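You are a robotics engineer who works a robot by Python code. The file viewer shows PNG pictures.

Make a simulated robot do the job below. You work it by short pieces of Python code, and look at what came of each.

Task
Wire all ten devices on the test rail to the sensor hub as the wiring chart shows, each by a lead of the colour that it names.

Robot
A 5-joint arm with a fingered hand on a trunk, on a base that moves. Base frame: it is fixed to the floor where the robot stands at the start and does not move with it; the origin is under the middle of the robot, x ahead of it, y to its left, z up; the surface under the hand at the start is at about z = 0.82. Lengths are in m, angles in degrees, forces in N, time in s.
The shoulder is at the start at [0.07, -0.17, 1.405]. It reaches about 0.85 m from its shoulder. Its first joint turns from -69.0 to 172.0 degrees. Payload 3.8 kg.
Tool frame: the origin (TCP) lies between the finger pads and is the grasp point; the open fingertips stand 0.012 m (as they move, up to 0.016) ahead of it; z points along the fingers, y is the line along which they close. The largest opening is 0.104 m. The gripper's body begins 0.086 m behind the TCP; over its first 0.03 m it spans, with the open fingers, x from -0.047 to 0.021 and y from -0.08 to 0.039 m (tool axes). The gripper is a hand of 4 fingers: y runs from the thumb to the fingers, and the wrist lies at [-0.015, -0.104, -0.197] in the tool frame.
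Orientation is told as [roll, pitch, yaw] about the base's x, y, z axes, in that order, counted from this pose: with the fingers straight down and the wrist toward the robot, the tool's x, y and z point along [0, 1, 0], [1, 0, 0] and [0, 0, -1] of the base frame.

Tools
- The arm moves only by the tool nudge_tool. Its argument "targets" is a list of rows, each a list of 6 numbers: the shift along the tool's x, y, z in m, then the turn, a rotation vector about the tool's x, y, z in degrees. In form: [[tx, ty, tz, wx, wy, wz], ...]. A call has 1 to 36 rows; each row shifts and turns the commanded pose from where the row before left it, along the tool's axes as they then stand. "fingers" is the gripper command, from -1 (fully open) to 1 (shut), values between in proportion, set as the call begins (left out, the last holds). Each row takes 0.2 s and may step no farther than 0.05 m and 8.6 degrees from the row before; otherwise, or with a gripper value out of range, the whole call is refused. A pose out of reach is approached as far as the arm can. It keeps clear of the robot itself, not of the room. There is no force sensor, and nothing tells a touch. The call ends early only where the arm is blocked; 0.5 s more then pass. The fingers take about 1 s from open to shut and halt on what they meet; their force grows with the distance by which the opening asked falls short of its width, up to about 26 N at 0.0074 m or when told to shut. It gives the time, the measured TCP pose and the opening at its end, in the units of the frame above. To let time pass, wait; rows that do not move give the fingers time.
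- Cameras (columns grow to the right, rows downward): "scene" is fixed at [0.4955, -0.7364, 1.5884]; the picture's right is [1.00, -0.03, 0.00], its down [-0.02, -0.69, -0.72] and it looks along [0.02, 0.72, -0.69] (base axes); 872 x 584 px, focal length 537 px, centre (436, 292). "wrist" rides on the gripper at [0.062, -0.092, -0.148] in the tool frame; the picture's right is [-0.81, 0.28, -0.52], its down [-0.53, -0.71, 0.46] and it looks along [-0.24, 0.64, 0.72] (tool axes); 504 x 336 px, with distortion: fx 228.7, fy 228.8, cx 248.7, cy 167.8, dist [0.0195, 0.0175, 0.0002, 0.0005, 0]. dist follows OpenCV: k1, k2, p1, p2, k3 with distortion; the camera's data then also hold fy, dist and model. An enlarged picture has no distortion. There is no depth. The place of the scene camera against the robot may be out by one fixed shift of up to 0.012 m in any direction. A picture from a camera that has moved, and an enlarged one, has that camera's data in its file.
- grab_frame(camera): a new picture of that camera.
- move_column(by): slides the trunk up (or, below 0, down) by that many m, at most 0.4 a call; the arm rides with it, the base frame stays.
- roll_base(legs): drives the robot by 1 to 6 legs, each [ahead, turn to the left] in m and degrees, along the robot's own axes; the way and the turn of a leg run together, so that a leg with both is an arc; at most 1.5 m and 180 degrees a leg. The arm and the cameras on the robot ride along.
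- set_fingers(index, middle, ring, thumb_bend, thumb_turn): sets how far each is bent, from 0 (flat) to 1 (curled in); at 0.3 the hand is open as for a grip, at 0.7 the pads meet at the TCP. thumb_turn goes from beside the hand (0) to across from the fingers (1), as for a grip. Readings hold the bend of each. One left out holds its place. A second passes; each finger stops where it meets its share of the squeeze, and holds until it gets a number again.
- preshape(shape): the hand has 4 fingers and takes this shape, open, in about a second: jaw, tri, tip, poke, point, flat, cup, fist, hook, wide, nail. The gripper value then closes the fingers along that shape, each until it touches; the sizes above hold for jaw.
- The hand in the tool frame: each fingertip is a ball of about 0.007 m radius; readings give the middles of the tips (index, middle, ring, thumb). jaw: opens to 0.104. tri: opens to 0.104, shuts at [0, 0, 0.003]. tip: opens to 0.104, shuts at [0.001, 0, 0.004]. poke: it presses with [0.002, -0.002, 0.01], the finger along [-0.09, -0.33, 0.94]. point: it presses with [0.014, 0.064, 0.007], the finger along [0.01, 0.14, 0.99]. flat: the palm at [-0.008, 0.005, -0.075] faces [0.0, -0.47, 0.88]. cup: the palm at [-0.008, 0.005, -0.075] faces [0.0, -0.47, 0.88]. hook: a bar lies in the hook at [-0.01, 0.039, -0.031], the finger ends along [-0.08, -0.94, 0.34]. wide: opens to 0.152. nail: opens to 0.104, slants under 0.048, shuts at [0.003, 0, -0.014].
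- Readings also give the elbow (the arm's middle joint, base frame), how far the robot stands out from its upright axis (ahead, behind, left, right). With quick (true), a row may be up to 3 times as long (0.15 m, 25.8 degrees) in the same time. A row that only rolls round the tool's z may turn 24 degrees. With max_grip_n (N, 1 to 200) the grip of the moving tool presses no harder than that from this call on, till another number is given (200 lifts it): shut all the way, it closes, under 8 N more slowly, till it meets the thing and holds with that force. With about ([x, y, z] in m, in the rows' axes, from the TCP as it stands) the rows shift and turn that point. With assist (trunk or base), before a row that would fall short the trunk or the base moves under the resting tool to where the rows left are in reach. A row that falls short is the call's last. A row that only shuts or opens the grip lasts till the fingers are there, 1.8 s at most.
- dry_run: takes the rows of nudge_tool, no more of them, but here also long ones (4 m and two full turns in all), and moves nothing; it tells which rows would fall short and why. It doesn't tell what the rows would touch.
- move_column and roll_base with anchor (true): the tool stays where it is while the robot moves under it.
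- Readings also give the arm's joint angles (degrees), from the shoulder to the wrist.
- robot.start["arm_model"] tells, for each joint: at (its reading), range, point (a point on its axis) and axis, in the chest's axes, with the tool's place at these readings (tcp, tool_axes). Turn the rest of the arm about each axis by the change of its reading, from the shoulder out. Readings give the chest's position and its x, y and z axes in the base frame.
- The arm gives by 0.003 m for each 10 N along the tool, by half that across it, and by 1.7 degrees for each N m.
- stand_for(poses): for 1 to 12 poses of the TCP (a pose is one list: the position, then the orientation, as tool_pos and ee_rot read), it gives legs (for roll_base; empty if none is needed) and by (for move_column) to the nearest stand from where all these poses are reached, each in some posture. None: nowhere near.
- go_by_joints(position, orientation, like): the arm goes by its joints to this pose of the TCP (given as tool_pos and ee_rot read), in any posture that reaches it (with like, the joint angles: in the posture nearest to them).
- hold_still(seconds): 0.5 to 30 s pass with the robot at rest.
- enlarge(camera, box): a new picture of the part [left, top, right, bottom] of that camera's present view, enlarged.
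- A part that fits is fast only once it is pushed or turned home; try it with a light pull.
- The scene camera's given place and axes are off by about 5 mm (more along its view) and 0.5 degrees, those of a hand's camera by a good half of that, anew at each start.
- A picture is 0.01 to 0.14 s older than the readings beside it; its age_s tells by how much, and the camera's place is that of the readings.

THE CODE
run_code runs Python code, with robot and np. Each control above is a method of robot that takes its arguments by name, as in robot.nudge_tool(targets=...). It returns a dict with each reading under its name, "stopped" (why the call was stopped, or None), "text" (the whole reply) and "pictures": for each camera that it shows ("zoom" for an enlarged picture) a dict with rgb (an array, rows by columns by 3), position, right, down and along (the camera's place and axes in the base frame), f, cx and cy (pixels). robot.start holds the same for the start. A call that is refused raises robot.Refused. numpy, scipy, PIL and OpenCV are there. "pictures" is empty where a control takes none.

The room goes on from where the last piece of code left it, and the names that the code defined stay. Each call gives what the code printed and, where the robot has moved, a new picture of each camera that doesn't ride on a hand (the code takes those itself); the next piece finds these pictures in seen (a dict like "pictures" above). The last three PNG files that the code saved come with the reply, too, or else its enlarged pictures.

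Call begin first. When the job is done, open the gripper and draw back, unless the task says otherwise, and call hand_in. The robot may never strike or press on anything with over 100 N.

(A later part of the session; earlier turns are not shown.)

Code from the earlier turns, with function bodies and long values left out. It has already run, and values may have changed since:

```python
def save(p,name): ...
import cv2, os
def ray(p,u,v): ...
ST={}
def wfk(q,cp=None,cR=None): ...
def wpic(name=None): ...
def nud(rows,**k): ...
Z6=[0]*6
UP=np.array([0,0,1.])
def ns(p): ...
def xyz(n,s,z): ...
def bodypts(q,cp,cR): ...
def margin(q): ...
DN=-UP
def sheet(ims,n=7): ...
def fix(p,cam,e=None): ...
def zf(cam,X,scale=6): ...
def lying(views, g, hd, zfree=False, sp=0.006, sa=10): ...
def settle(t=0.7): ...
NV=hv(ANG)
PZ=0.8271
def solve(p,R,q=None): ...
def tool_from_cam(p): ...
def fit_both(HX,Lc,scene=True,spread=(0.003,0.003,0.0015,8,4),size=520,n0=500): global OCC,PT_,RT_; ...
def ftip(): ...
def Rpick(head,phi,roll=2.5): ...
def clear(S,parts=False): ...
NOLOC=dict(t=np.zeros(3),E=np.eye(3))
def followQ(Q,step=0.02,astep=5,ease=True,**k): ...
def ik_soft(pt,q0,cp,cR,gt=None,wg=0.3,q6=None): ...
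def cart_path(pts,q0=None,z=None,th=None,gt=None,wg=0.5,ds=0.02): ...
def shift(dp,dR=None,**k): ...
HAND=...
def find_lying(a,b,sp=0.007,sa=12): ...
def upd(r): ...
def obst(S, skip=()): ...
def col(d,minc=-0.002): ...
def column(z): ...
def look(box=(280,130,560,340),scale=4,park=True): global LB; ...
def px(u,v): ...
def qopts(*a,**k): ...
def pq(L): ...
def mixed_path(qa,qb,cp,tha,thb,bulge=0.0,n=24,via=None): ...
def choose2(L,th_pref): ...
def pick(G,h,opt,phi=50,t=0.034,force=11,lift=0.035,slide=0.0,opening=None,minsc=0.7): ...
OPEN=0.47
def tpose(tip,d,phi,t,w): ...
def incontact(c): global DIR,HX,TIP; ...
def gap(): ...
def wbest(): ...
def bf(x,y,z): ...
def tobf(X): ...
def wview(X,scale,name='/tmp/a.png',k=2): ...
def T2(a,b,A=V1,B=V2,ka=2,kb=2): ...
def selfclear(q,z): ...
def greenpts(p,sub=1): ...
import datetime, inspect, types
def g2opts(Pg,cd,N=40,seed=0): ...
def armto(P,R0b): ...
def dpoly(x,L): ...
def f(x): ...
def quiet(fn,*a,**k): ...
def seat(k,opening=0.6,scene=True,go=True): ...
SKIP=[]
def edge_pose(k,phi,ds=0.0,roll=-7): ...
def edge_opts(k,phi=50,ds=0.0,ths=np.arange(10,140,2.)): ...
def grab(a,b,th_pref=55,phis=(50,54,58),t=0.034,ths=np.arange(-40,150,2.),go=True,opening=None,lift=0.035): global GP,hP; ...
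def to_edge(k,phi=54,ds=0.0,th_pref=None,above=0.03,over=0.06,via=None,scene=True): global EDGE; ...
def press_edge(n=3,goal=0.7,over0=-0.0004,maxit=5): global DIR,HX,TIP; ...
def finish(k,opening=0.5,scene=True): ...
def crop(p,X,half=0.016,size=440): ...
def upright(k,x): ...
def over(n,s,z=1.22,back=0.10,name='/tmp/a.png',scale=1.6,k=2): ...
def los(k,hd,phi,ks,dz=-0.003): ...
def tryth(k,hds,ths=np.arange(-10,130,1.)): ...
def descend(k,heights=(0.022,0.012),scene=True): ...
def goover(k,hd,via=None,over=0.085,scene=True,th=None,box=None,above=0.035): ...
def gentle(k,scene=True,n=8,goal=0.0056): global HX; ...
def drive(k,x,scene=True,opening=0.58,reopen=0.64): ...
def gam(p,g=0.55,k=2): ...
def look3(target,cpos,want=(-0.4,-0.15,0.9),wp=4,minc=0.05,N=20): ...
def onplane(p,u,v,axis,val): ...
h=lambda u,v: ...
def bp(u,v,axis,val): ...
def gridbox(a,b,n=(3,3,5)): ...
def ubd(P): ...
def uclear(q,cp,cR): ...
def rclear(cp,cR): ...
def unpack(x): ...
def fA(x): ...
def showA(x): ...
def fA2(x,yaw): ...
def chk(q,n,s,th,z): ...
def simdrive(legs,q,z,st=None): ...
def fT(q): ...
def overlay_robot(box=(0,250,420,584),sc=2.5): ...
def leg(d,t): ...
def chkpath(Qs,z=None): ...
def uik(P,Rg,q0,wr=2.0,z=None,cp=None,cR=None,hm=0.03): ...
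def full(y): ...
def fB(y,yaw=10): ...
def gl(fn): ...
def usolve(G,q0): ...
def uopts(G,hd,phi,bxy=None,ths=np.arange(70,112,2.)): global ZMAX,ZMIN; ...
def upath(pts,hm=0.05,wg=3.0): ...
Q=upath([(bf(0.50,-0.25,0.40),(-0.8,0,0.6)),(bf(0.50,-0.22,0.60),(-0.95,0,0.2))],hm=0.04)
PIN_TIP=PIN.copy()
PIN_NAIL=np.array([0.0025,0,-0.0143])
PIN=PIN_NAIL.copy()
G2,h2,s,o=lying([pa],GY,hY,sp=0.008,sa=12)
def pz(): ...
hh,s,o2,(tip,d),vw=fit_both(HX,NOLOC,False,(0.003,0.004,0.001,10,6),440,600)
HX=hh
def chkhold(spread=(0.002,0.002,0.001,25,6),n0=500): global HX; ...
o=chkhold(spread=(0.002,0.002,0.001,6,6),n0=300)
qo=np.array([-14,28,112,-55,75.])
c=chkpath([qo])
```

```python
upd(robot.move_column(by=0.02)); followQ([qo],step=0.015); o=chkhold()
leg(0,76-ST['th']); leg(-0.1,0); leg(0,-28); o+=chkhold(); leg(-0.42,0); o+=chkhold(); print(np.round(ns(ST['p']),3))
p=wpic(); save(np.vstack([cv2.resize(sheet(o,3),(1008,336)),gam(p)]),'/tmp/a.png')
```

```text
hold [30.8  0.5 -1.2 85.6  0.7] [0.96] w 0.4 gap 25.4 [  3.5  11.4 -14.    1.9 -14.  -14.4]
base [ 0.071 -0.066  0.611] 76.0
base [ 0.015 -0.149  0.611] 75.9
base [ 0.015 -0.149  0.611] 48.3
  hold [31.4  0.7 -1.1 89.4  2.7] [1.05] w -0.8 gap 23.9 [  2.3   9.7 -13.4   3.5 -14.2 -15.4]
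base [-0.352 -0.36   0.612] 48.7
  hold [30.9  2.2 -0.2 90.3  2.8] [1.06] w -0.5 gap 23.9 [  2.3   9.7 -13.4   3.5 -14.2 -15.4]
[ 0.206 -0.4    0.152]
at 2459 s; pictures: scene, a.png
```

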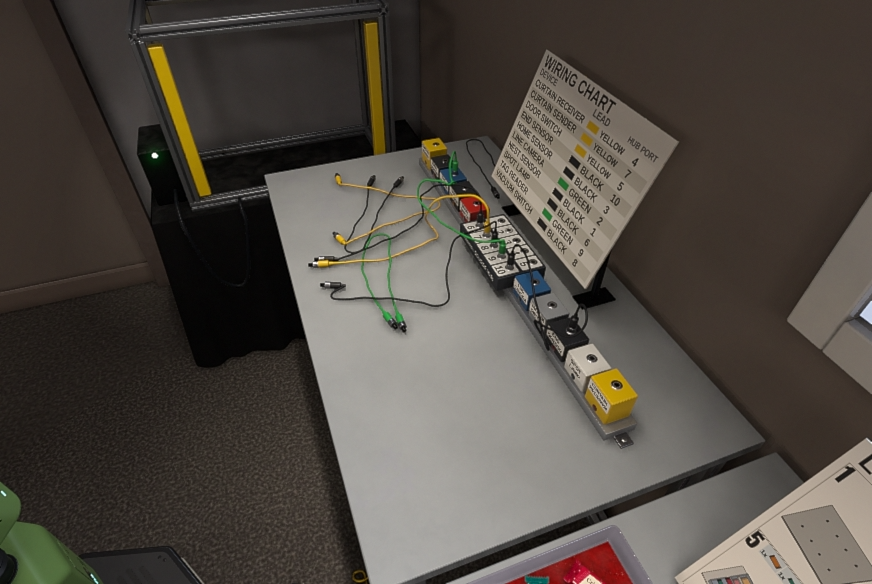

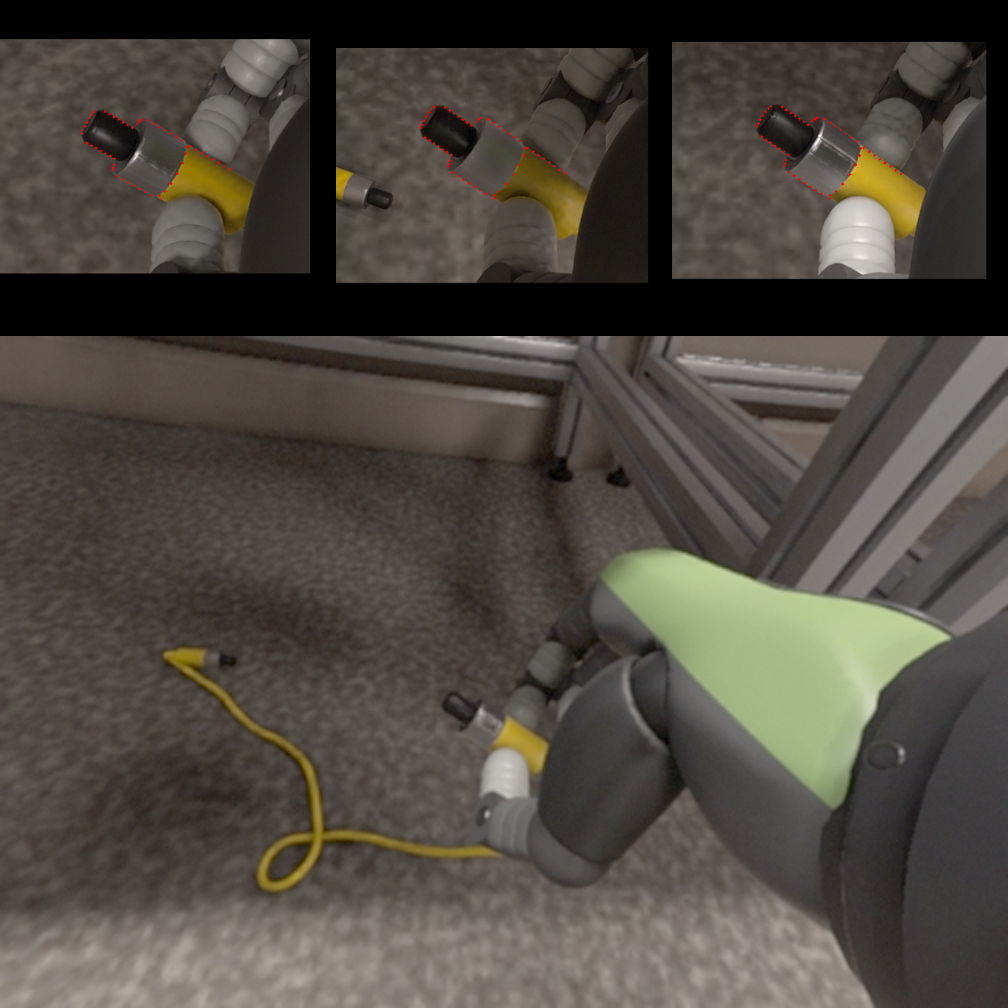

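```python
c=[chk(ST['q'],*ns(ST['cp'])[:2],ST['th'],ST['cp'][2]+d)[0] for d in np.linspace(0,0.3,7)]; print(np.round(c,3)); assert min(c)>0.03
upd(robot.move_column(by=0.3)); simdrive([(0,42)],ST['q'],ST['cp'][2]); leg(0,42); o=chkhold()
c=[chk(ST['q'],*ns(ST['cp'])[:2],ST['th'],z)[0] for z in np.linspace(ST['cp'][2],1.48,15)]; print(np.round(c,3)); assert min(c)>0.05
upd(robot.move_column(by=0.3)); upd(robot.move_column(by=float(1.48-ST['cp'][2]))); o+=chkhold(); print(np.round(ns(ST['p']),3)); save(sheet(o,2),'/tmp/a.png')
```

```text
[0.087 0.087 0.087 0.087 0.087 0.087 0.087]
(0, 42) -> -0.352 -0.360 th 90.7 arm,floor,self,trunk,column,base [0.101 0.439 0.27  0.41  0.471 0.349] max s 0.00
base [-0.352 -0.36   0.912] 91.9
  hold [31.2  0.4 -0.9 89.4  2.7] [1.07] w -0.5 gap 22.5 [  2.3   9.7 -13.4   3.5 -12.8 -15.2]
[0.217 0.194 0.175 0.153 0.131 0.11  0.096 0.094 0.096 0.11  0.126 0.148 0.174 0.203 0.235]
  hold [31.2  0.4 -1.5 93.3  0.4] [1.25] w -0.8 gap 24.2 [  2.3   9.7 -13.4   2.2 -14.5 -15.3]
[ 0.082 -0.008  1.021]
at 2475 s; pictures: scene, a.png
```

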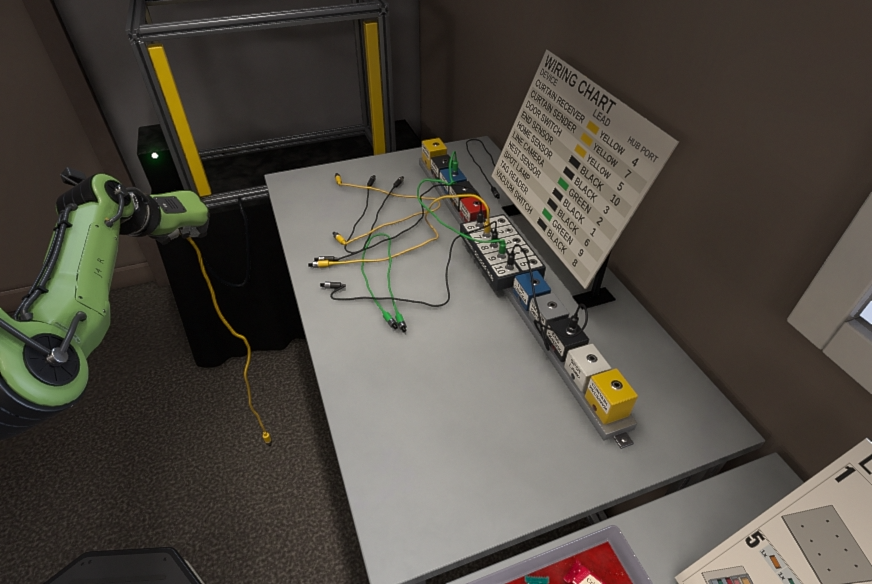

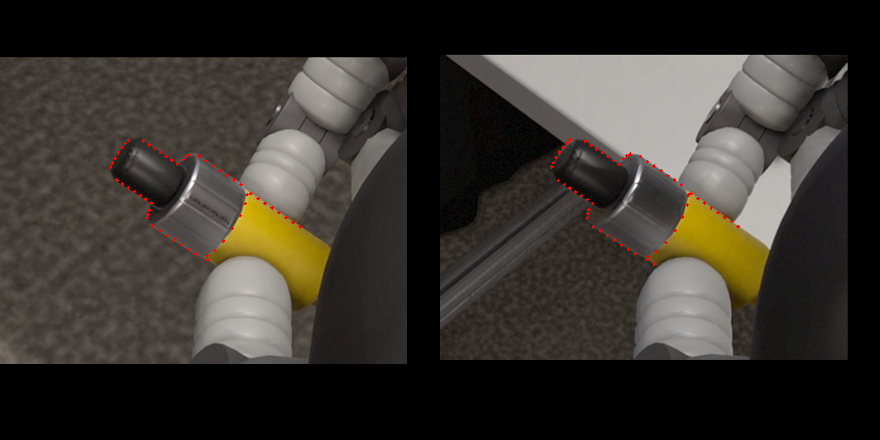

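```python
Q=cart_path([bf(0.45,-0.30,1.25),bf(0.42,-0.28,1.47)],gt=np.array([-0.75,0,0.66]),wg=1.0); followQ(Q,step=0.02,astep=4); o=chkhold(); settle(1.0)
look((100,0,450,400),2,park=False); print(np.round(ns(ST['p']),3))
```

```text
wp [0.068 0.003 1.238] err 0.023 [-31.  99. 136. -45. 116.] g [-0.26 -0.35  0.9 ] clear 0.252 lim 8
  wp [ 0.038 -0.039  1.47 ] err 0.000 [-11. 125.  95.  68. 128.] g [-0.52 -0.14  0.84] clear 0.447 lim 7
  hold [ 31.    1.9  -0.5 102.3  -0.3] [1.0] w -0.2 gap 23.3 [  3.1   9.5 -13.1   3.1 -13.8 -14.6]
[ 0.038 -0.039  1.468]
at 2497 s; pictures: scene, a.png
```

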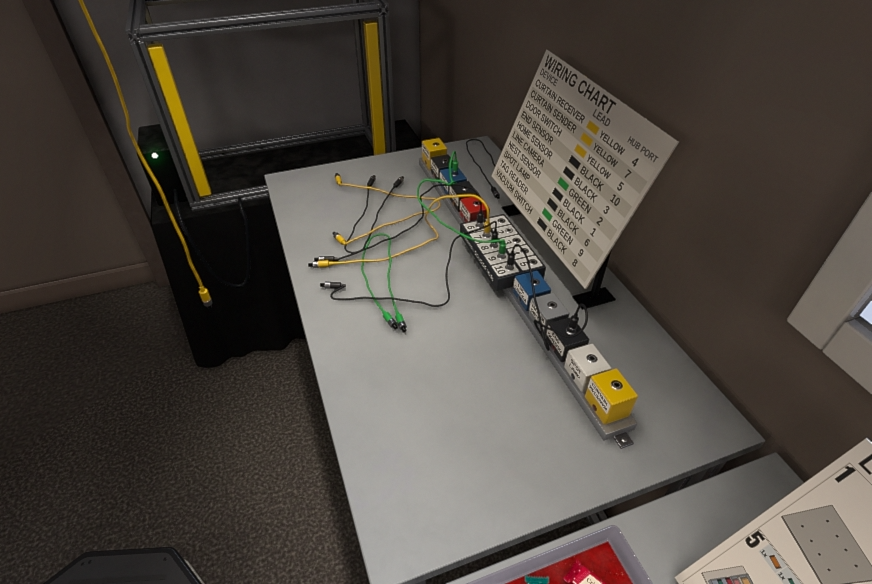

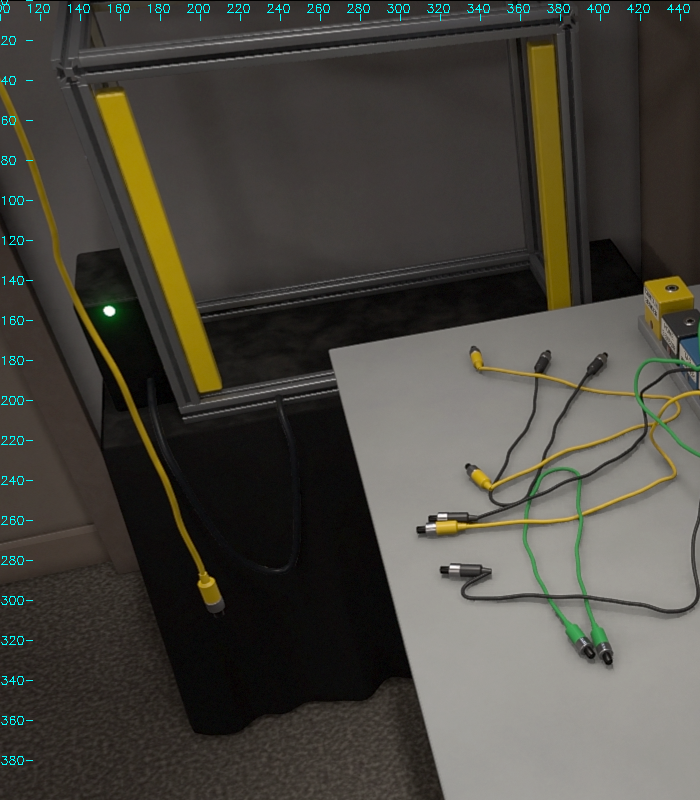

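```python
ps=fix(seen['scene'],'scene'); o_,d_=ray(ps,209,309); t=((ST['p']-o_)[:2]@d_[:2])/(d_[:2]@d_[:2]); print('low tip',np.round(ns(o_+d_*t),3))
Q=cart_path([bf(0.25,-0.46,1.47)],gt=ST['R'].T@DN,wg=1.0); followQ(Q,step=0.02,astep=4)
leg(0,60.8-ST['th']); leg(0.455,0); settle(1.5); o=chkhold(); print(np.round(ns(ST['p']),3),np.round(ST['q']))
for hd in (120,135,150):
    L=qopts(xyz(0.40,-0.36,PZ),hd,90,np.arange(20,90,4.)); print(hd); pq(L[::2])
```

```text
low tip [ 0.078 -0.032  0.861]
  wp [ 0.159 -0.169  1.465] err 0.085 [ -4.  90.  64. 108. 156.] g [-0.94 -0.27  0.22] clear 0.484 lim 7
base [-0.351 -0.36   1.481] 61.0
base [-0.02  -0.058  1.481] 60.7
  hold [30.4  2.3 -0.  97.9  1.5] [1.11] w -0.0 gap 23.9 [  3.2  10.1 -13.5   3.1 -13.8 -14.6]
[ 0.52  -0.159  1.462] [ -4.  90.  64. 109. 156.]
120
135
150
at 2510 s; pictures: scene, 4352_zoom.png
```

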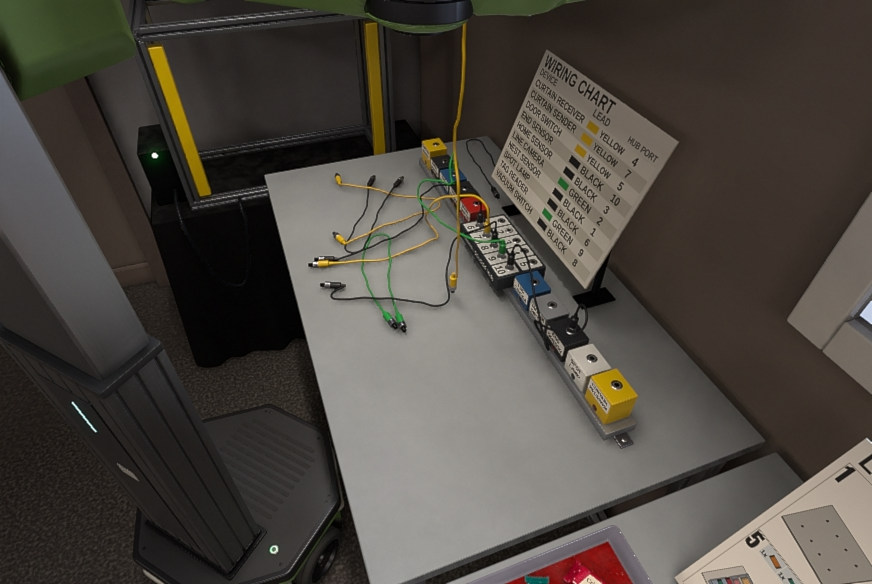

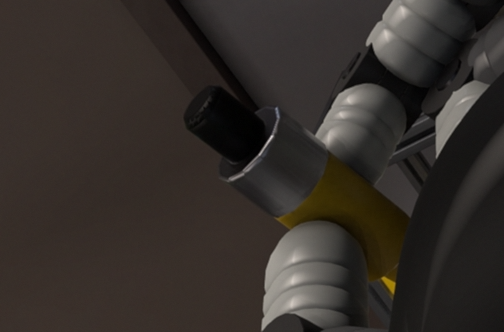

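```python
HAND_TIP=HAND.copy(); HAND_NAIL=HAND.copy()
HAND_NAIL[:14]=[[0.003,0.018,-0.0143,0.007],[0.002,-0.018,-0.0143,0.007],[0.003,0.031,-0.027,0.0095],[0.003,0.037,-0.047,0.011],[0.004,0.032,-0.066,0.012],[0.002,-0.035,-0.025,0.0105],[0.002,-0.043,-0.038,0.011],[0.003,-0.044,-0.053,0.013],[0.007,-0.038,-0.07,0.016],[0.008,-0.036,-0.09,0.018],[-0.01,0.014,-0.042,0.011],[-0.01,-0.004,-0.047,0.008],[-0.027,0.013,-0.048,0.011],[-0.025,-0.007,-0.055,0.008]]
def setshape(name,move=True):
    global PIN,HAND,SHAPE,OPEN
    SHAPE=name; PIN,HAND=(PIN_NAIL.copy(),HAND_NAIL.copy()) if name=='nail' else (PIN_TIP.copy(),HAND_TIP.copy()); OPEN=0.5 if name=='nail' else 0.47
    if move: upd(robot.preshape(shape=name)); nud([Z6]*2,fingers=OPEN)
setshape('nail',False); print(np.round(np.array(ST['r']['fingertips'])*1000))
for hd in (120,135,150,170):
    L=qopts(xyz(0.40,-0.36,PZ),hd,90,np.arange(10,90,4.)); print(hd); pq(L[::2])
```

```text
[[  3.  10. -14.]
 [ -9.  -2. -59.]
 [-25.  -4. -65.]
 [  3. -14. -15.]]
120
  th 22 z 1.190 [-54. 115. 124. -29. 108.] m 12 g 2.3
  th 30 z 1.242 [-55.  96. 119. -29.  96.] m 10 g 2.4
  th 38 z 1.298 [-55.  77. 111. -26.  83.] m 11 g 2.1
  th 46 z 1.366 [-51.  59.  98. -19.  72.] m 14 g 1.7
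135
  th 22 z 1.192 [-52. 113. 119. -15.  94.] m 13 g 2.2
  th 30 z 1.248 [-56.  96. 114. -15.  84.] m 10 g 2.4
  th 38 z 1.300 [-56.  80. 106. -12.  74.] m 9 g 2.4
  th 46 z 1.352 [-55.  66.  97.  -7.  67.] m 10 g 2.2
  th 54 z 1.406 [-52.  53.  83.   0.  60.] m 14 g 2.0
150
  th 22 z 1.189 [-52. 114. 114.  -2.  83.] m 13 g 2.0
  th 30 z 1.247 [-57.  99. 109.  -2.  74.] m 9 g 2.4
  th 38 z 1.295 [-59.  85. 102.  -0.  67.] m 7 g 2.5
  th 46 z 1.338 [-59.  72.  94.   4.  61.] m 7 g 2.5
  th 54 z 1.379 [-58.  61.  84.  10.  56.] m 8 g 2.4
  th 62 z 1.419 [-55.  50.  72.  17.  52.] m 11 g 2.3
170
  th 22 z 1.179 [-53. 118. 108.  15.  70.] m 13 g 1.8
  th 30 z 1.239 [-59. 105. 103.  14.  63.] m 7 g 2.3
  th 38 z 1.283 [-62.  93.  97.  15.  57.] m 4 g 2.6
  th 70 z 1.403 [-61.  51.  64.  33.  42.] m 5 g 2.6
at 2510 s; pictures: none, as the robot has not moved
```

```python
gA=ST['R'].T@DN
Q=cart_path([xyz(0.49,-0.20,1.455),xyz(0.495,-0.225,1.42)],gt=gA,wg=0.5); followQ(Q,step=0.012)
Q=cart_path([xyz(0.52,-0.32,1.33)],gt=np.array([-0.8,-0.2,0.55]),wg=0.7); followQ(Q,step=0.012)
Q=cart_path([xyz(0.545,-0.42,1.225)],gt=np.array([-0.6,-0.1,0.8]),wg=0.7); followQ(Q,step=0.012); settle(0.5); print(gap(),np.round(ns(ST['p']),3)); look((340,240,660,520),3,park=False)
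```

```text
wp [ 0.515 -0.155  1.449] err 0.051 [ -7.  90.  66. 108. 157.] g [-0.96 -0.21  0.18] clear 0.184 lim 7
  wp [ 0.528 -0.176  1.402] err 0.062 [-17.  90.  60. 108. 157.] g [-0.99 -0.05  0.12] clear 0.186 lim 7
  wp [ 0.556 -0.305  1.294] err 0.053 [-45.  90.  33. 108. 156.] g [-0.87  0.43  0.23] clear 0.190 lim 7
  wp [ 0.545 -0.42   1.225] err 0.000 [-47.  81.  17. 102. 117.] g [-0.71  0.05  0.71] clear 0.237 lim 9
23.9 [ 0.544 -0.419  1.223]
at 2523 s; pictures: scene, a.png
```

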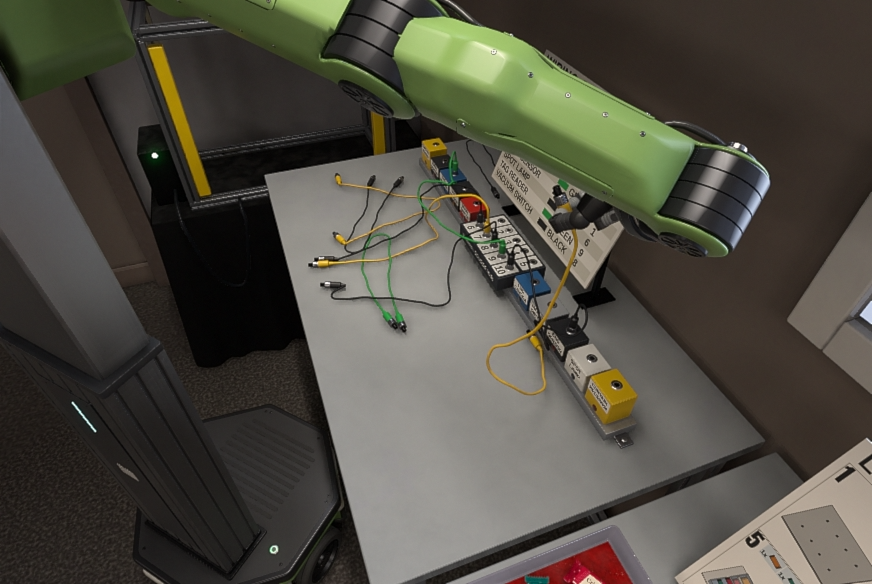

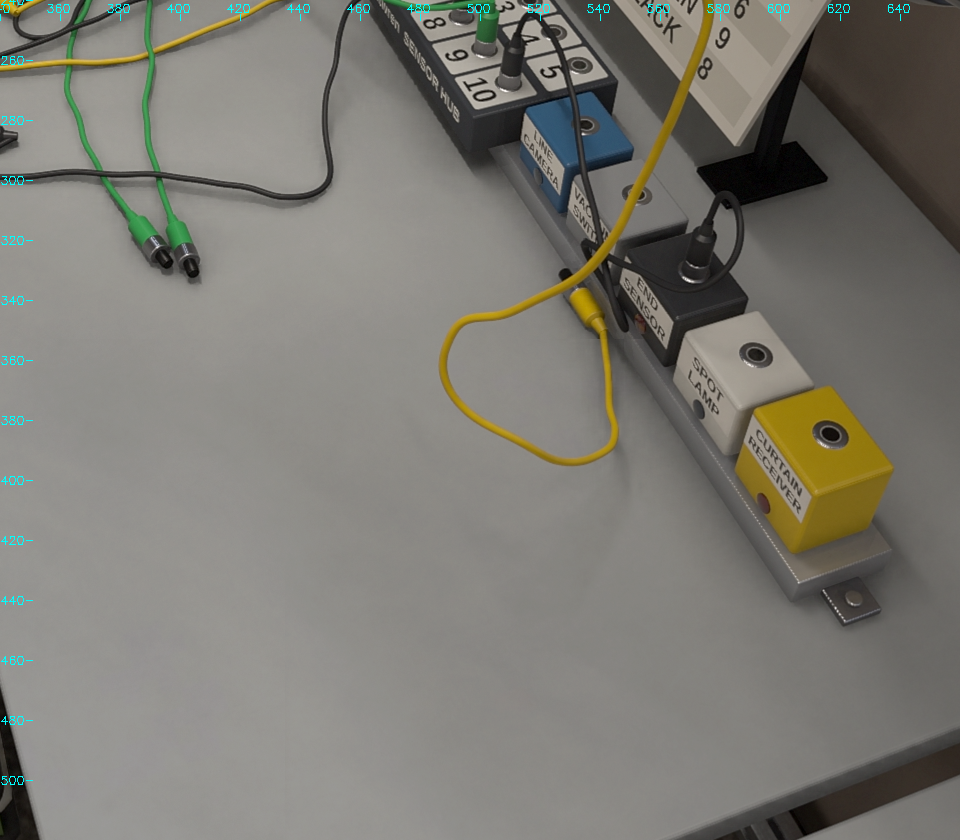

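```python
Q=cart_path([xyz(0.45,-0.36,1.24),xyz(0.35,-0.27,1.24)],gt=np.array([-0.6,0,0.8]),wg=1.0); followQ(Q,step=0.012); settle(0.5); print(gap(),np.round(ns(ST['p']),3)); look((340,240,660,520),3,park=False)
```

```text
wp [ 0.464 -0.354  1.215] err 0.029 [-58.  80.  38. 107. 153.] g [-0.81  0.58  0.07] clear 0.286 lim 8
  wp [ 0.354 -0.256  1.225] err 0.021 [-58.  73.  71. 107. 151.] g [-0.86  0.31 -0.4 ] clear 0.266 lim 7
23.9 [ 0.353 -0.256  1.223]
at 2531 s; pictures: scene, a.png
```

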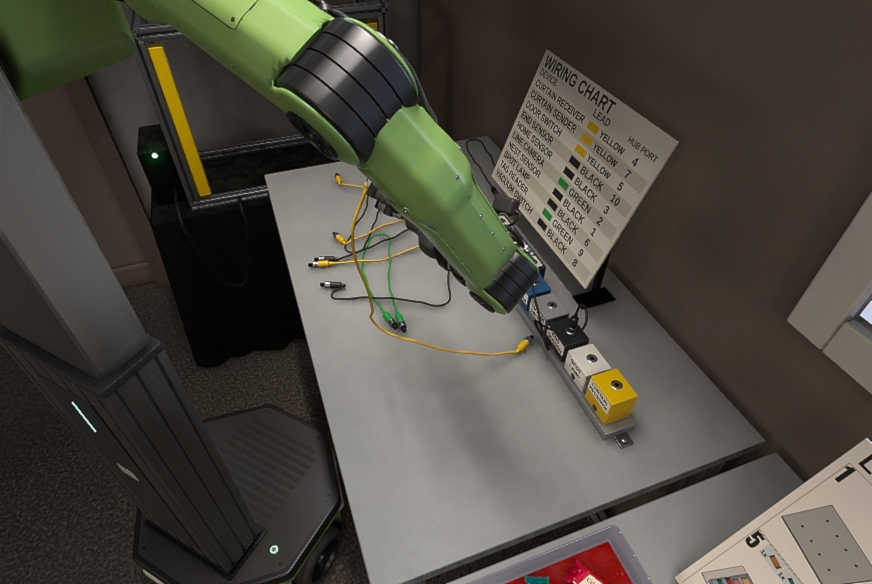

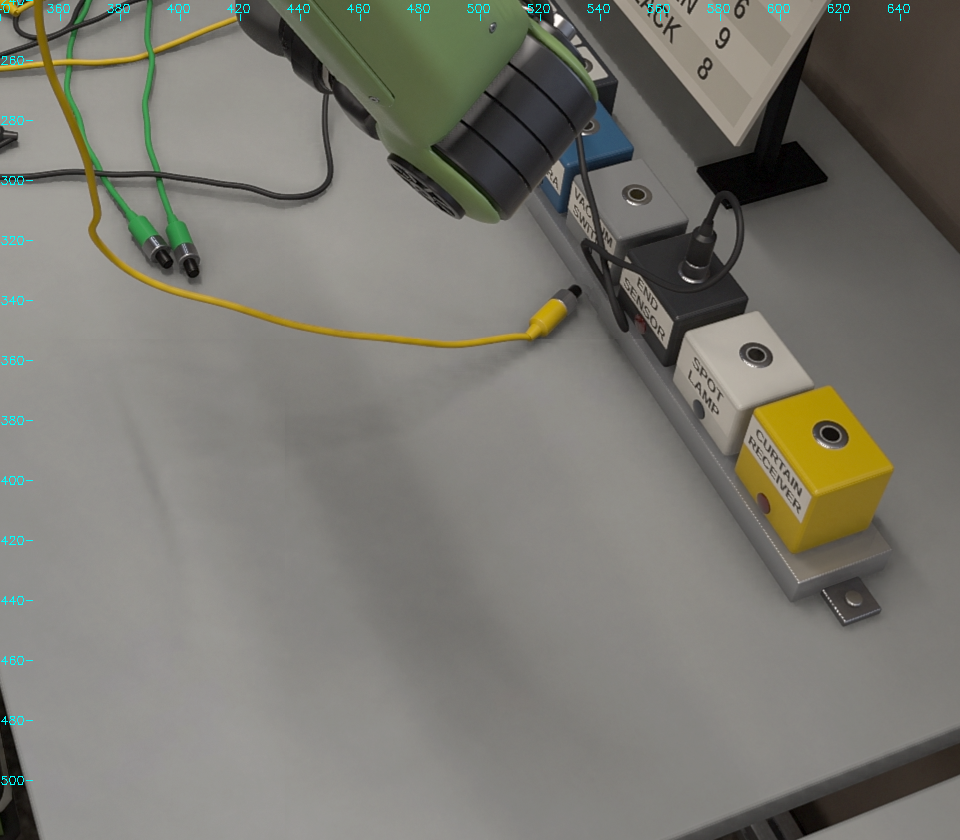

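```python
def ikpos(P,q0,gt,z=None,wg=1.5):
    cp=np.r_[ST['cp'][:2],ST['cp'][2] if z is None else z]; q=np.array(q0,float)
    for i in range(4): q=ik_soft(P,q,cp,ST['cR'],np.array(gt,float),wg)
    p,R=wfk(q,cp); print(' ik',np.round(ns(p),3),np.round(q),'g',np.round(R.T@DN,2),'x head %.0f'%np.degrees(np.arctan2(R[1,0],R[0,0]))); return q
qa=ikpos(xyz(0.40,-0.44,1.03),[-55,70,55,60,80],(-0.4,0,0.9)); qb=ikpos(xyz(0.39,-0.42,0.92),qa,(-0.1,0,1)); qc=ikpos(xyz(0.365,-0.27,0.87),qb,(0,0,1))
Q=mixed_path(ST['q'].copy(),qa,ST['cp'],ST['th'],ST['th'],0,24)[1:]; print(np.round([ns(wfk(q)[0]) for q in Q[::4]],2).tolist(),min(clear(bodypts(q,ST['cp'],ST['cR'])).min() for q in Q))
followQ(Q,step=0.015,astep=4); followQ([qb],step=0.012); settle(0.5); print(gap()); look((300,260,660,560),2.5,park=False)
```

```text
ik [ 0.4  -0.44  1.03] [-56.  61.  37.  81.  77.] g [-0.51 -0.12  0.85] x head 155
 ik [ 0.39 -0.42  0.92] [-55.  53.  53.  49.  56.] g [-0.16 -0.09  0.98] x head 154
 ik [ 0.365 -0.27   0.87 ] [-52.  42.  81.  16.  39.] g [-0.03 -0.12  0.99] x head 156
[[0.35, -0.26, 1.22], [0.36, -0.29, 1.18], [0.37, -0.32, 1.15], [0.38, -0.36, 1.12], [0.39, -0.39, 1.09], [0.39, -0.42, 1.05]] 0.21389402861866258
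23.9
at 2541 s; pictures: scene, a.png
```

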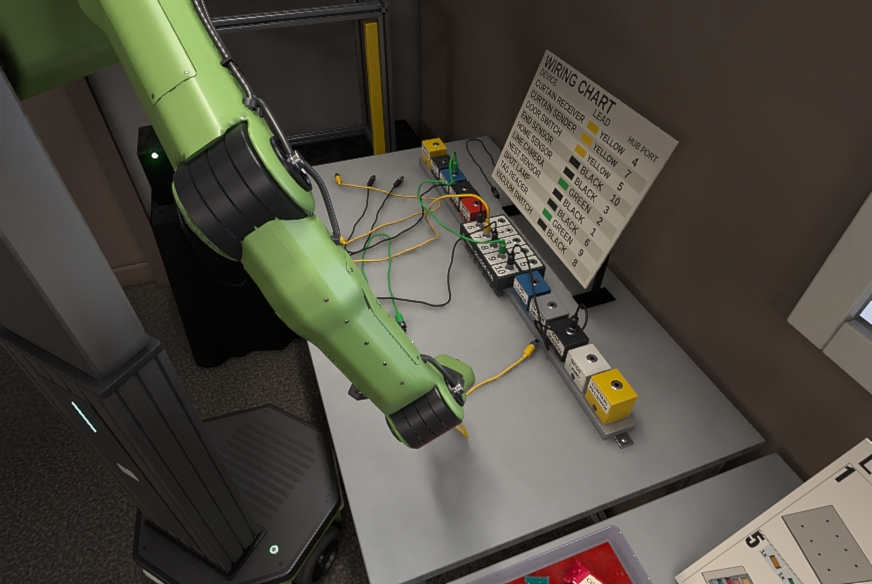

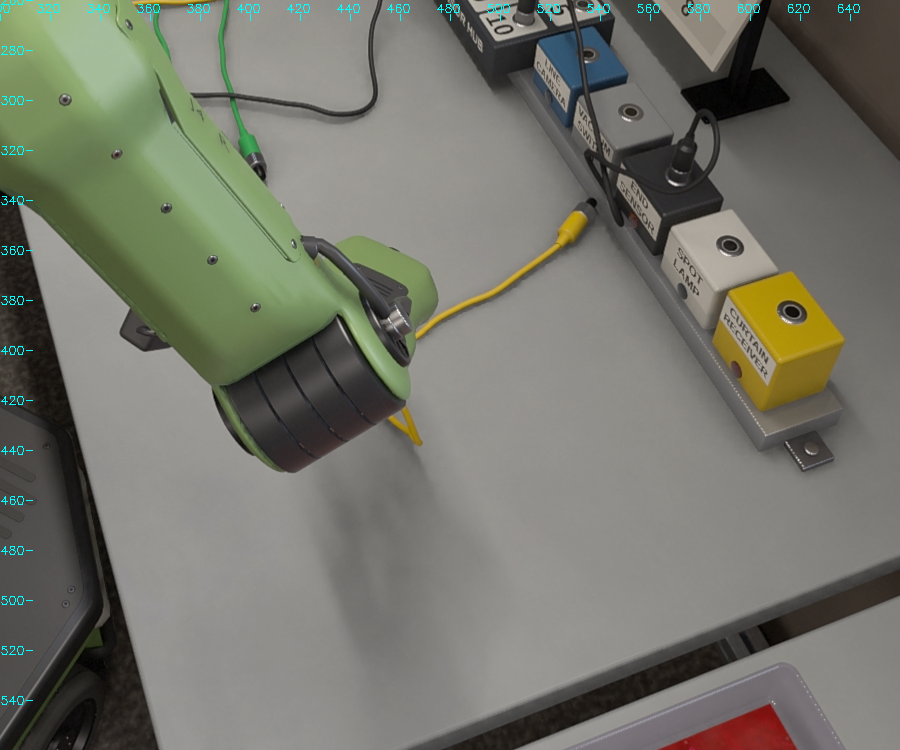

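```python
followQ([qc],step=0.012); o=chkhold()
Gp=xyz(0.365,-0.275,PZ); ph=float(np.clip(HX[3],80,100)); q,z=solve(Gp-Rpick(145,ph,0)@PIN,Rpick(145,ph,0)); print(np.round(q),z,ST['cp'][2])
column(min(1.48,max(z+0.04,ST['cp'][2]-0.02))); followQ([q]); column(z+0.012); col(-0.0095); nud([Z6]*3,fingers=0.45); col(0.02); col(min(0.08,1.483-ST['cp'][2])); look((290,230,660,520),3); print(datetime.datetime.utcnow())
```

```text
hold [30.4  3.2  0.7 97.1 -1.1] [1.64] w -0.2 gap 23.9 [  3.2  10.1 -13.5   3.1 -13.8 -14.6]
[-36.  29.  65.   6.  28.] 1.5177626834760851 1.4826
Traceback (most recent call last):
  File "code318", line 3, in <module>
    column(min(1.48,max(z+0.04,ST['cp'][2]-0.02))); followQ([q]); column(z+0.012); col(-0.0095); nud([Z6]*3,fingers=0.45); col(0.02); col(min(0.08,1.483-ST['cp'][2])); look((290,230,660,520),3); print(datetime.datetime.utcnow())
                                                    ~~~~~~~^^^^^
  File "code45", line 23, in followQ
    r=nud(rows_from([wfk(f(t)) for t in T[i:i+36]],*wfk(ST['q'])),**k)
  File "code8", line 1, in nud
    def nud(rows,**k): return upd(robot.nudge_tool(targets=[list(map(float,r)) for r in rows],**k))
                              ~~~^^^^^^^^^^^^^^^^^^^^^^^^^^^^^^^^^^^^^^^^^^^^^^^^^^^^^^^^^^^^^^^^^^
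  File "code87", line 6, in upd
    if r.get('stopped'): raise RuntimeError('STOPPED: '+r['stopped'])
                         ^^^^^^^^^^^^^^^^^^^^^^^^^^^^^^^^^^^^^^^^^^^^
RuntimeError: STOPPED: stopped in row 8: the arm was blocked; the commanded pose is now the measured one
at 2548 s; pictures: scene, 4380_zoom.png
```

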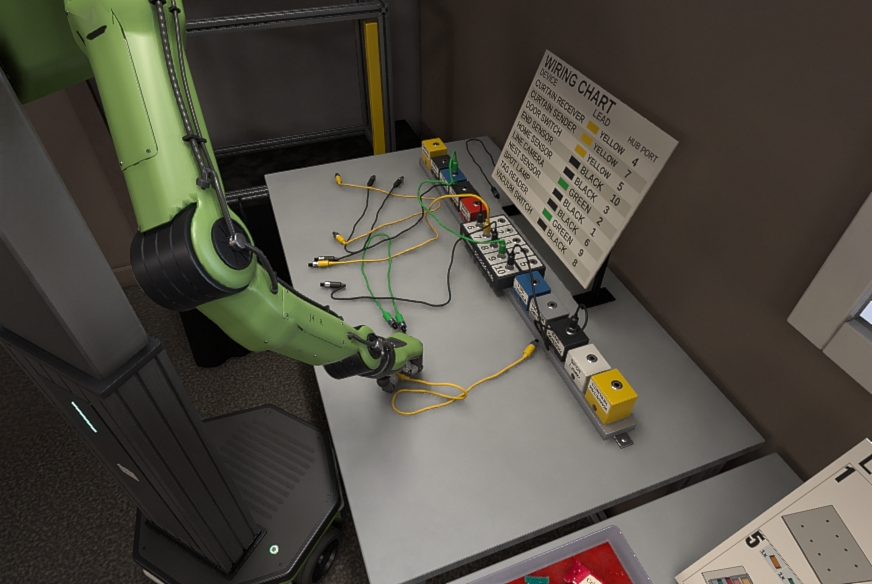

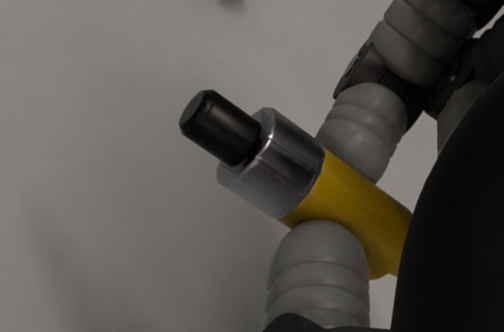

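```python
print(ST['r']['text'][:400]); print(np.round(ns(ST['p']),4),np.round(ST['q']),'commanded z',ns(wfk(q)[0])[2],gap(),ftip())
Q=cart_path([ST['p']+UP*0.02],gt=ST['R'].T@DN); followQ(Q); o=chkhold(); save(o[0],'/tmp/a.png')
```

```text
time: 2548.4
tool_pos: [0.4483, -0.1453, 0.8123]
ee_rot: [-4.9, -2.4, 58.1]
opening: 0.0109
shape: nail
bend: [0.75, 1.0, 1.0, 0.5, 1.0]
fingertips: [[0.0038, 0.0105, -0.0152], [-0.0094, -0.0016, -0.0587], [-0.0253, -0.0043, -0.0651], [0.0033, -0.0132, -0.0168]]
joint angles: [-42.5, 34.5, 0.0, 72.6, 0.0, 7.5, 33.2]
elbow: [0.2699, -0.3197, 1.2504]
joints allow a turn about the tool's z of: [0.0, 
[ 0.3785 -0.2808  0.8123] [-42.  34.  73.   8.  33.] commanded z 0.7726775378957039 23.7 [  3.8  10.5 -15.2   3.3 -13.2 -16.8]
  wp [ 0.379 -0.281  0.832] err 0.000 [-46.  38.  76.  10.  33.] g [ 0.08 -0.06  0.99] clear 0.008 lim 20
  hold [30.8  1.1 -0.3 87.9  1.2] [1.29] w -0.7 gap 22.3 [  2.8   9.5 -13.    2.7 -12.8 -15.2]
at 2552 s; pictures: scene, a.png
```

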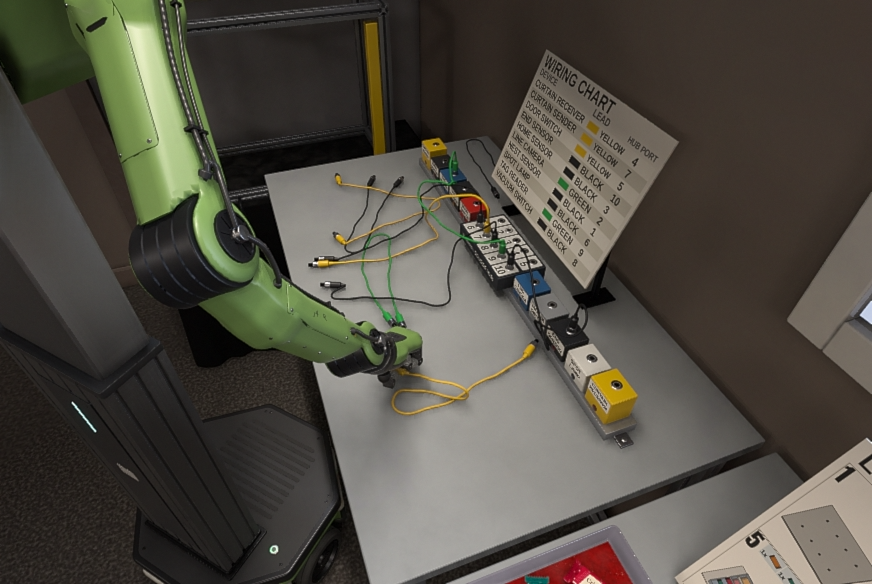

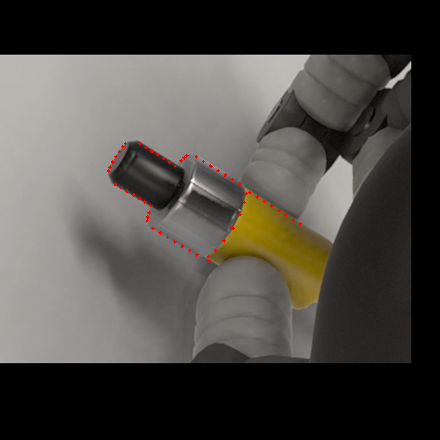

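```python
_followQ0=followQ
def followQ(Q,minc=-0.003,**k):
    Qs=[ST['q']]+list(Q); c0=obst(bodypts(ST['q'],ST['cp'],ST['cR']),SKIP); c=np.min([obst(bodypts(a+(b-a)*t,ST['cp'],ST['cR']),SKIP) for a,b in zip(Qs[:-1],Qs[1:]) for t in np.linspace(0,1,max(2,int(np.abs(b-a).max()/3)+2))[1:]],0)
    bad=(c<minc)&(c<c0-0.001); assert not bad.any(),('path would touch',np.where(bad)[0],c[bad])
    return _followQ0(Q,**k)
_solve0=solve
def solve(p,R,q=None):
    q,z=_solve0(p,R,q); assert 1.0<z<1.484,('trunk out of range',z); return q,z
col(PZ+0.0012-(ST['p']+ST['R']@PIN)[2]); nud([Z6]*3,fingers=0.45); col(0.018); Q=cart_path([ST['p']+UP*0.08],gt=ST['R'].T@DN); followQ(Q); look((290,230,660,520),3)
```

```text
wp [ 0.379 -0.28   0.912] err 0.001 [-57.  52.  79.  32.  36.] g [-0.01 -0.21  0.98] clear 0.033 lim 9
at 2563 s; pictures: scene, a.png
```

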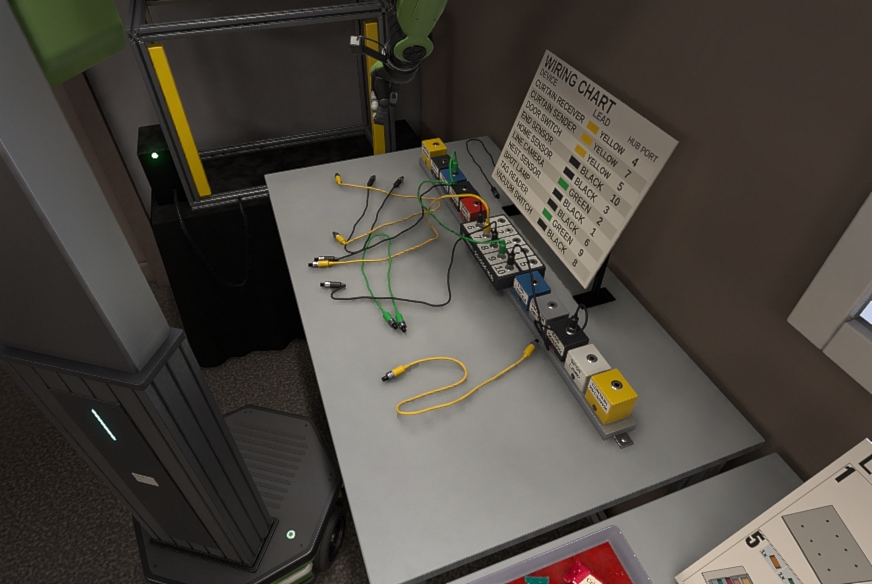

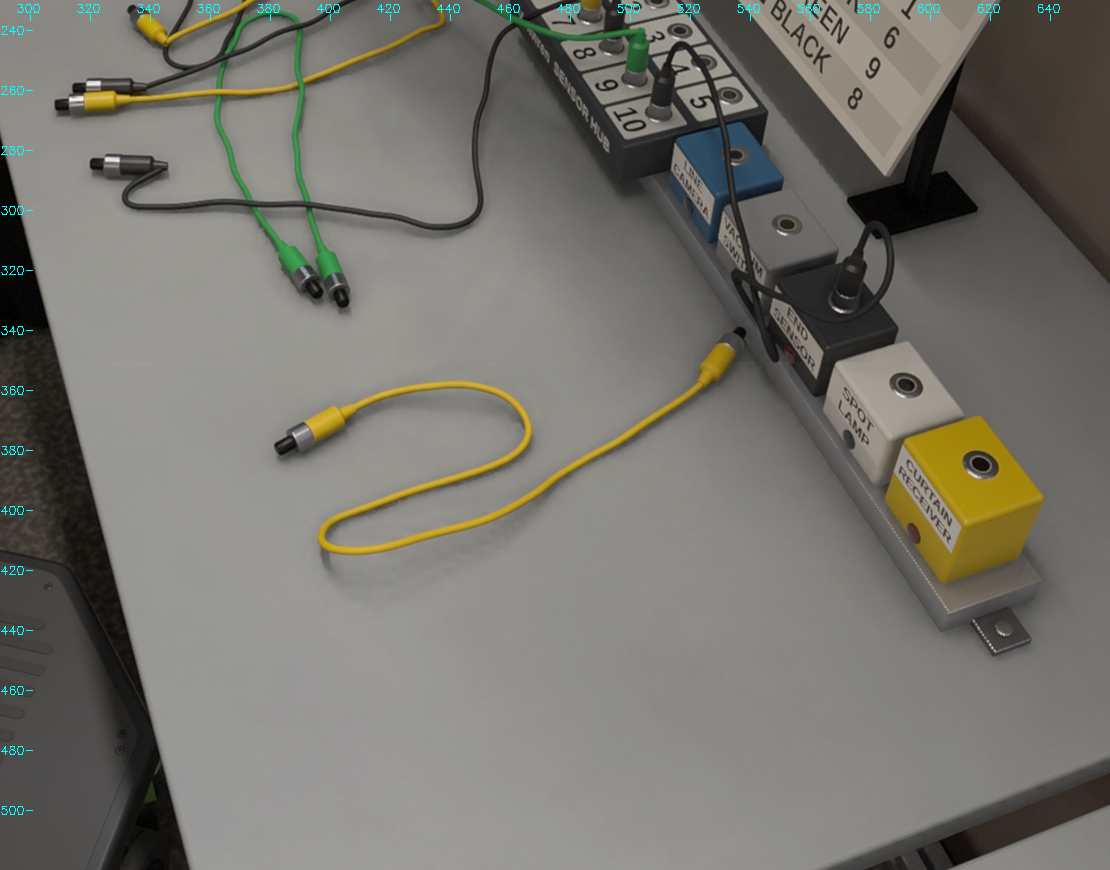

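```python
def grab(a,b,th_pref=55,phis=(50,54,58),t=0.034,ths=np.arange(-40,150,2.),go=True,opening=None,lift=0.035,slide=0.0):
    global GP,hP
    GP,hP,o=find_lying(a,b); best_=None
    for phi in phis:
        L=qopts(GP,hP,phi,ths)
        if not L: continue
        c=choose2(L,th_pref); sc=min(margin(c[2]),12)+min(c[3],1.2)*10-abs(phi-phis[0])*0.4
        if best_ is None or sc>best_[0]: best_=(sc,phi,c)
    save(o[0],'/tmp/a.png'); assert best_,'no pick'; _,phi,opt=best_; print('phi',phi); pq([opt])
    if not go: return o
    o=pick(GP,hP,opt,phi=phi,t=t,opening=opening,lift=lift,slide=slide,force=5 if SHAPE=='nail' else 11); print('w',wbest(),'gap',gap())
    if SHAPE=='nail' and gap()>19: nud([Z6],fingers=1,max_grip_n=9); o=o+chkhold(spread=(0.002,0.003,0.001,8,6),n0=400)
    save(sheet(o,len(o)),'/tmp/a.png'); assert gap()>19; return o[-1:]
print(np.round(np.array(ST['r']['fingertips'])*1000))
o=grab(px(743,329),px(708,375),th_pref=45,phis=(55,58,62),t=0.032,go=False)
```

```text
[[  2.  21. -14.]
 [ -9.  -4. -47.]
 [-25.  -7. -56.]
 [  2. -22. -15.]]
plug [ 0.6188 -0.3092  0.8271] head 53.2 [1.66]
phi 55
  th 56 z 1.294 [-32.  60.  91. -44. 146.] m 26 g 3.6
at 2563 s; pictures: a.png
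```

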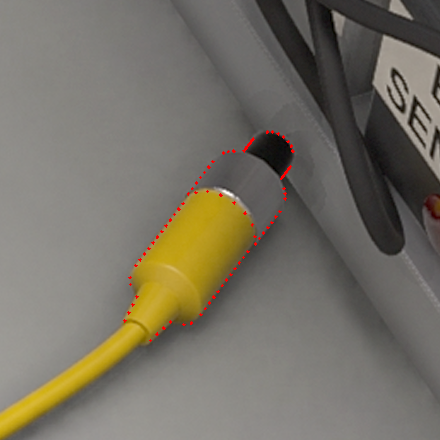

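```python
o=grab(px(743,329),px(708,375),th_pref=52,phis=(55,58,62),t=0.033,opening=0.58)
```

```text
plug [ 0.6188 -0.3092  0.8271] head 53.2 [1.66]
phi 55
  th 56 z 1.294 [-32.  60.  91. -44. 146.] m 26 g 3.6
 pick offset [ -0.6   2.8 -19.5] head 51.8 [0.82]
 pick offset [ 0.1  1.8 -8.5] head 51.7 [0.91]
HX [37.2  1.1 -2.2 55.8 -1.5] [0.49] open 0.0 [  4.2   6.  -13.6   2.9  -7.8 -16.3]
w 2.7 gap 13.8
Traceback (most recent call last):
  File "code322", line 1, in <module>
    o=grab(px(743,329),px(708,375),th_pref=52,phis=(55,58,62),t=0.033,opening=0.58)
  File "code321", line 13, in grab
    save(sheet(o,len(o)),'/tmp/a.png'); assert gap()>19; return o[-1:]
                                               ^^^^^^^^
AssertionError
at 2581 s; pictures: scene, a.png
```

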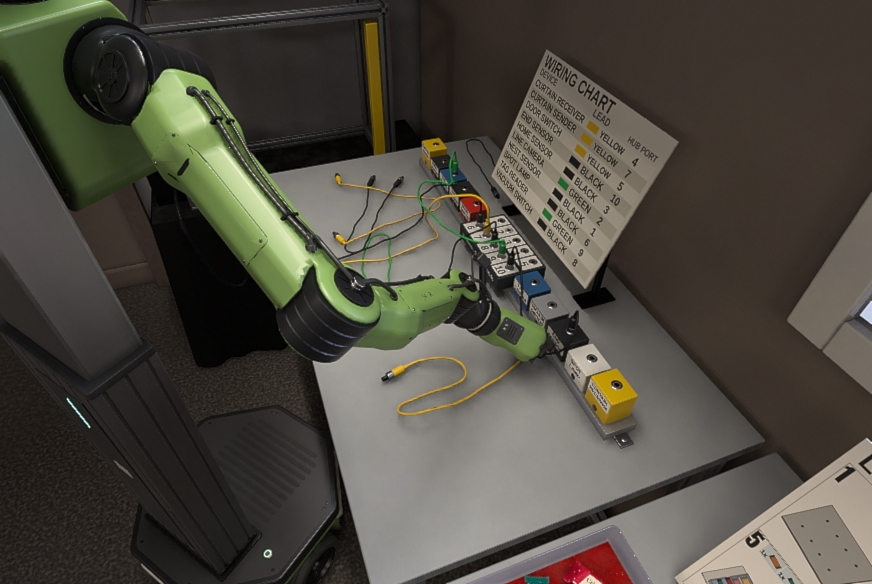

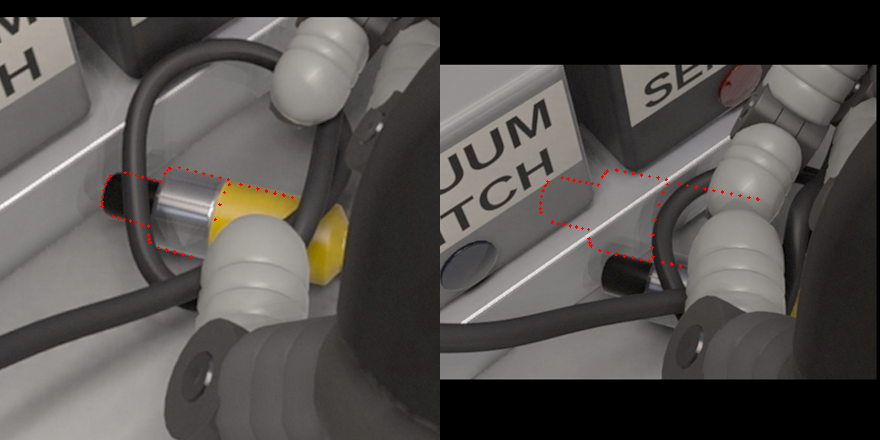

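```python
nud([Z6]*3,fingers=0.4); shift(-NV*0.015+UP*0.01); col(0.03); shift(-NV*0.03); col(0.08); look((290,230,660,520),3)
GP,hP,o=find_lying(px(278,450),px(340,415))
for b in ((-0.02,-0.058),(0.05,-0.05),(0.05,0.05),(-0.05,-0.2)):
    for phi in (55,65,90):
        L=qopts(GP,hP,phi,np.arange(-20,150,3.),bxy=xyz(*b,0)[:2])
        if L: print(b,phi,len(L),end=''); pq([choose2(L,55)])
```

```text
Traceback (most recent call last):
  File "code59", line 7, in shift
    rows,dz,q=small(np.array(dp,float),dR)
              ~~~~~^^^^^^^^^^^^^^^^^^^^^^^
  File "code59", line 3, in small
    q,z=solve(p0+dp,R1); dz=z-ST['cp'][2]; assert margin(q)>0.5,('limit',q)
        ~~~~~^^^^^^^^^^
  File "code320", line 8, in solve
    q,z=_solve0(p,R,q); assert 1.0<z<1.484,('trunk out of range',z); return q,z
        ~~~~~~~^^^^^^^
  File "code23", line 7, in solve
    q,z,e=refine(p,R,q,ST['cp'][2],ST['th'],ST['cp'][:2]); assert e<1e-3,e
                                                                  ^^^^^^
AssertionError: 0.0894702697880487
at 2587 s; pictures: scene
```

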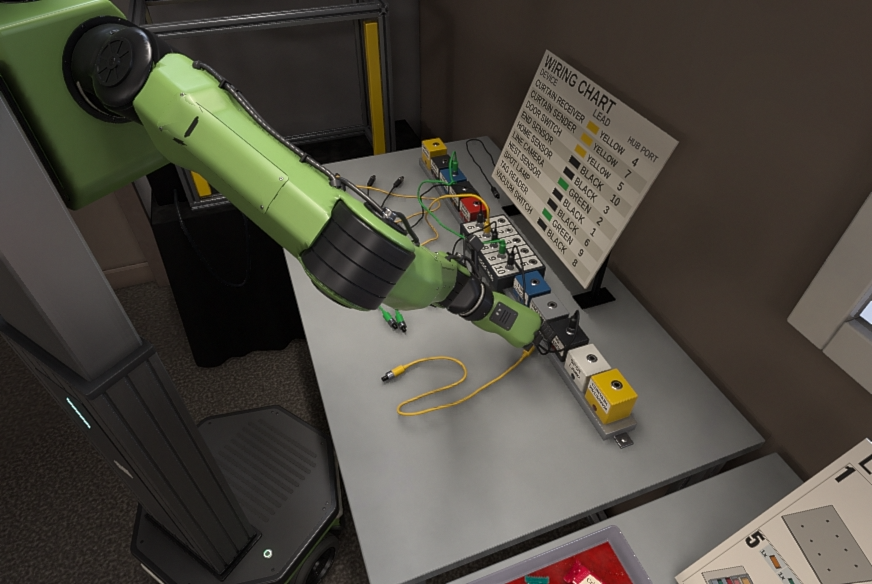

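```python
p=wpic(); save(gam(p,0.7),'/tmp/b.png'); col(0.08); look((290,230,660,520),3)
GP,hP,o=find_lying(px(278,450),px(340,415))
for b in ((-0.02,-0.058),(0.05,-0.05),(0.05,0.05),(-0.05,-0.2)):
    for phi in (55,65,90):
        L=qopts(GP,hP,phi,np.arange(-20,150,3.),bxy=xyz(*b,0)[:2])
        if L: print(b,phi,len(L),end=''); pq([choose2(L,55)])
```

```text
plug [ 0.3772 -0.2707  0.8271] head -146.0 [2.0]
(-0.02, -0.058) 90 3  th 31 z 1.201 [-61. 127. 109.  26.  43.] m 5 g 1.8
(0.05, -0.05) 90 1  th 22 z 1.183 [-59. 134. 120.  20.  41.] m 7 g 1.5
(0.05, 0.05) 90 1  th 13 z 1.186 [-62. 137. 105.  36.  35.] m 4 g 1.4
(-0.05, -0.2) 90 3  th 49 z 1.204 [-58. 120. 117.  12.  54.] m 7 g 2.0
at 2596 s; pictures: scene, b.png, a.png
```

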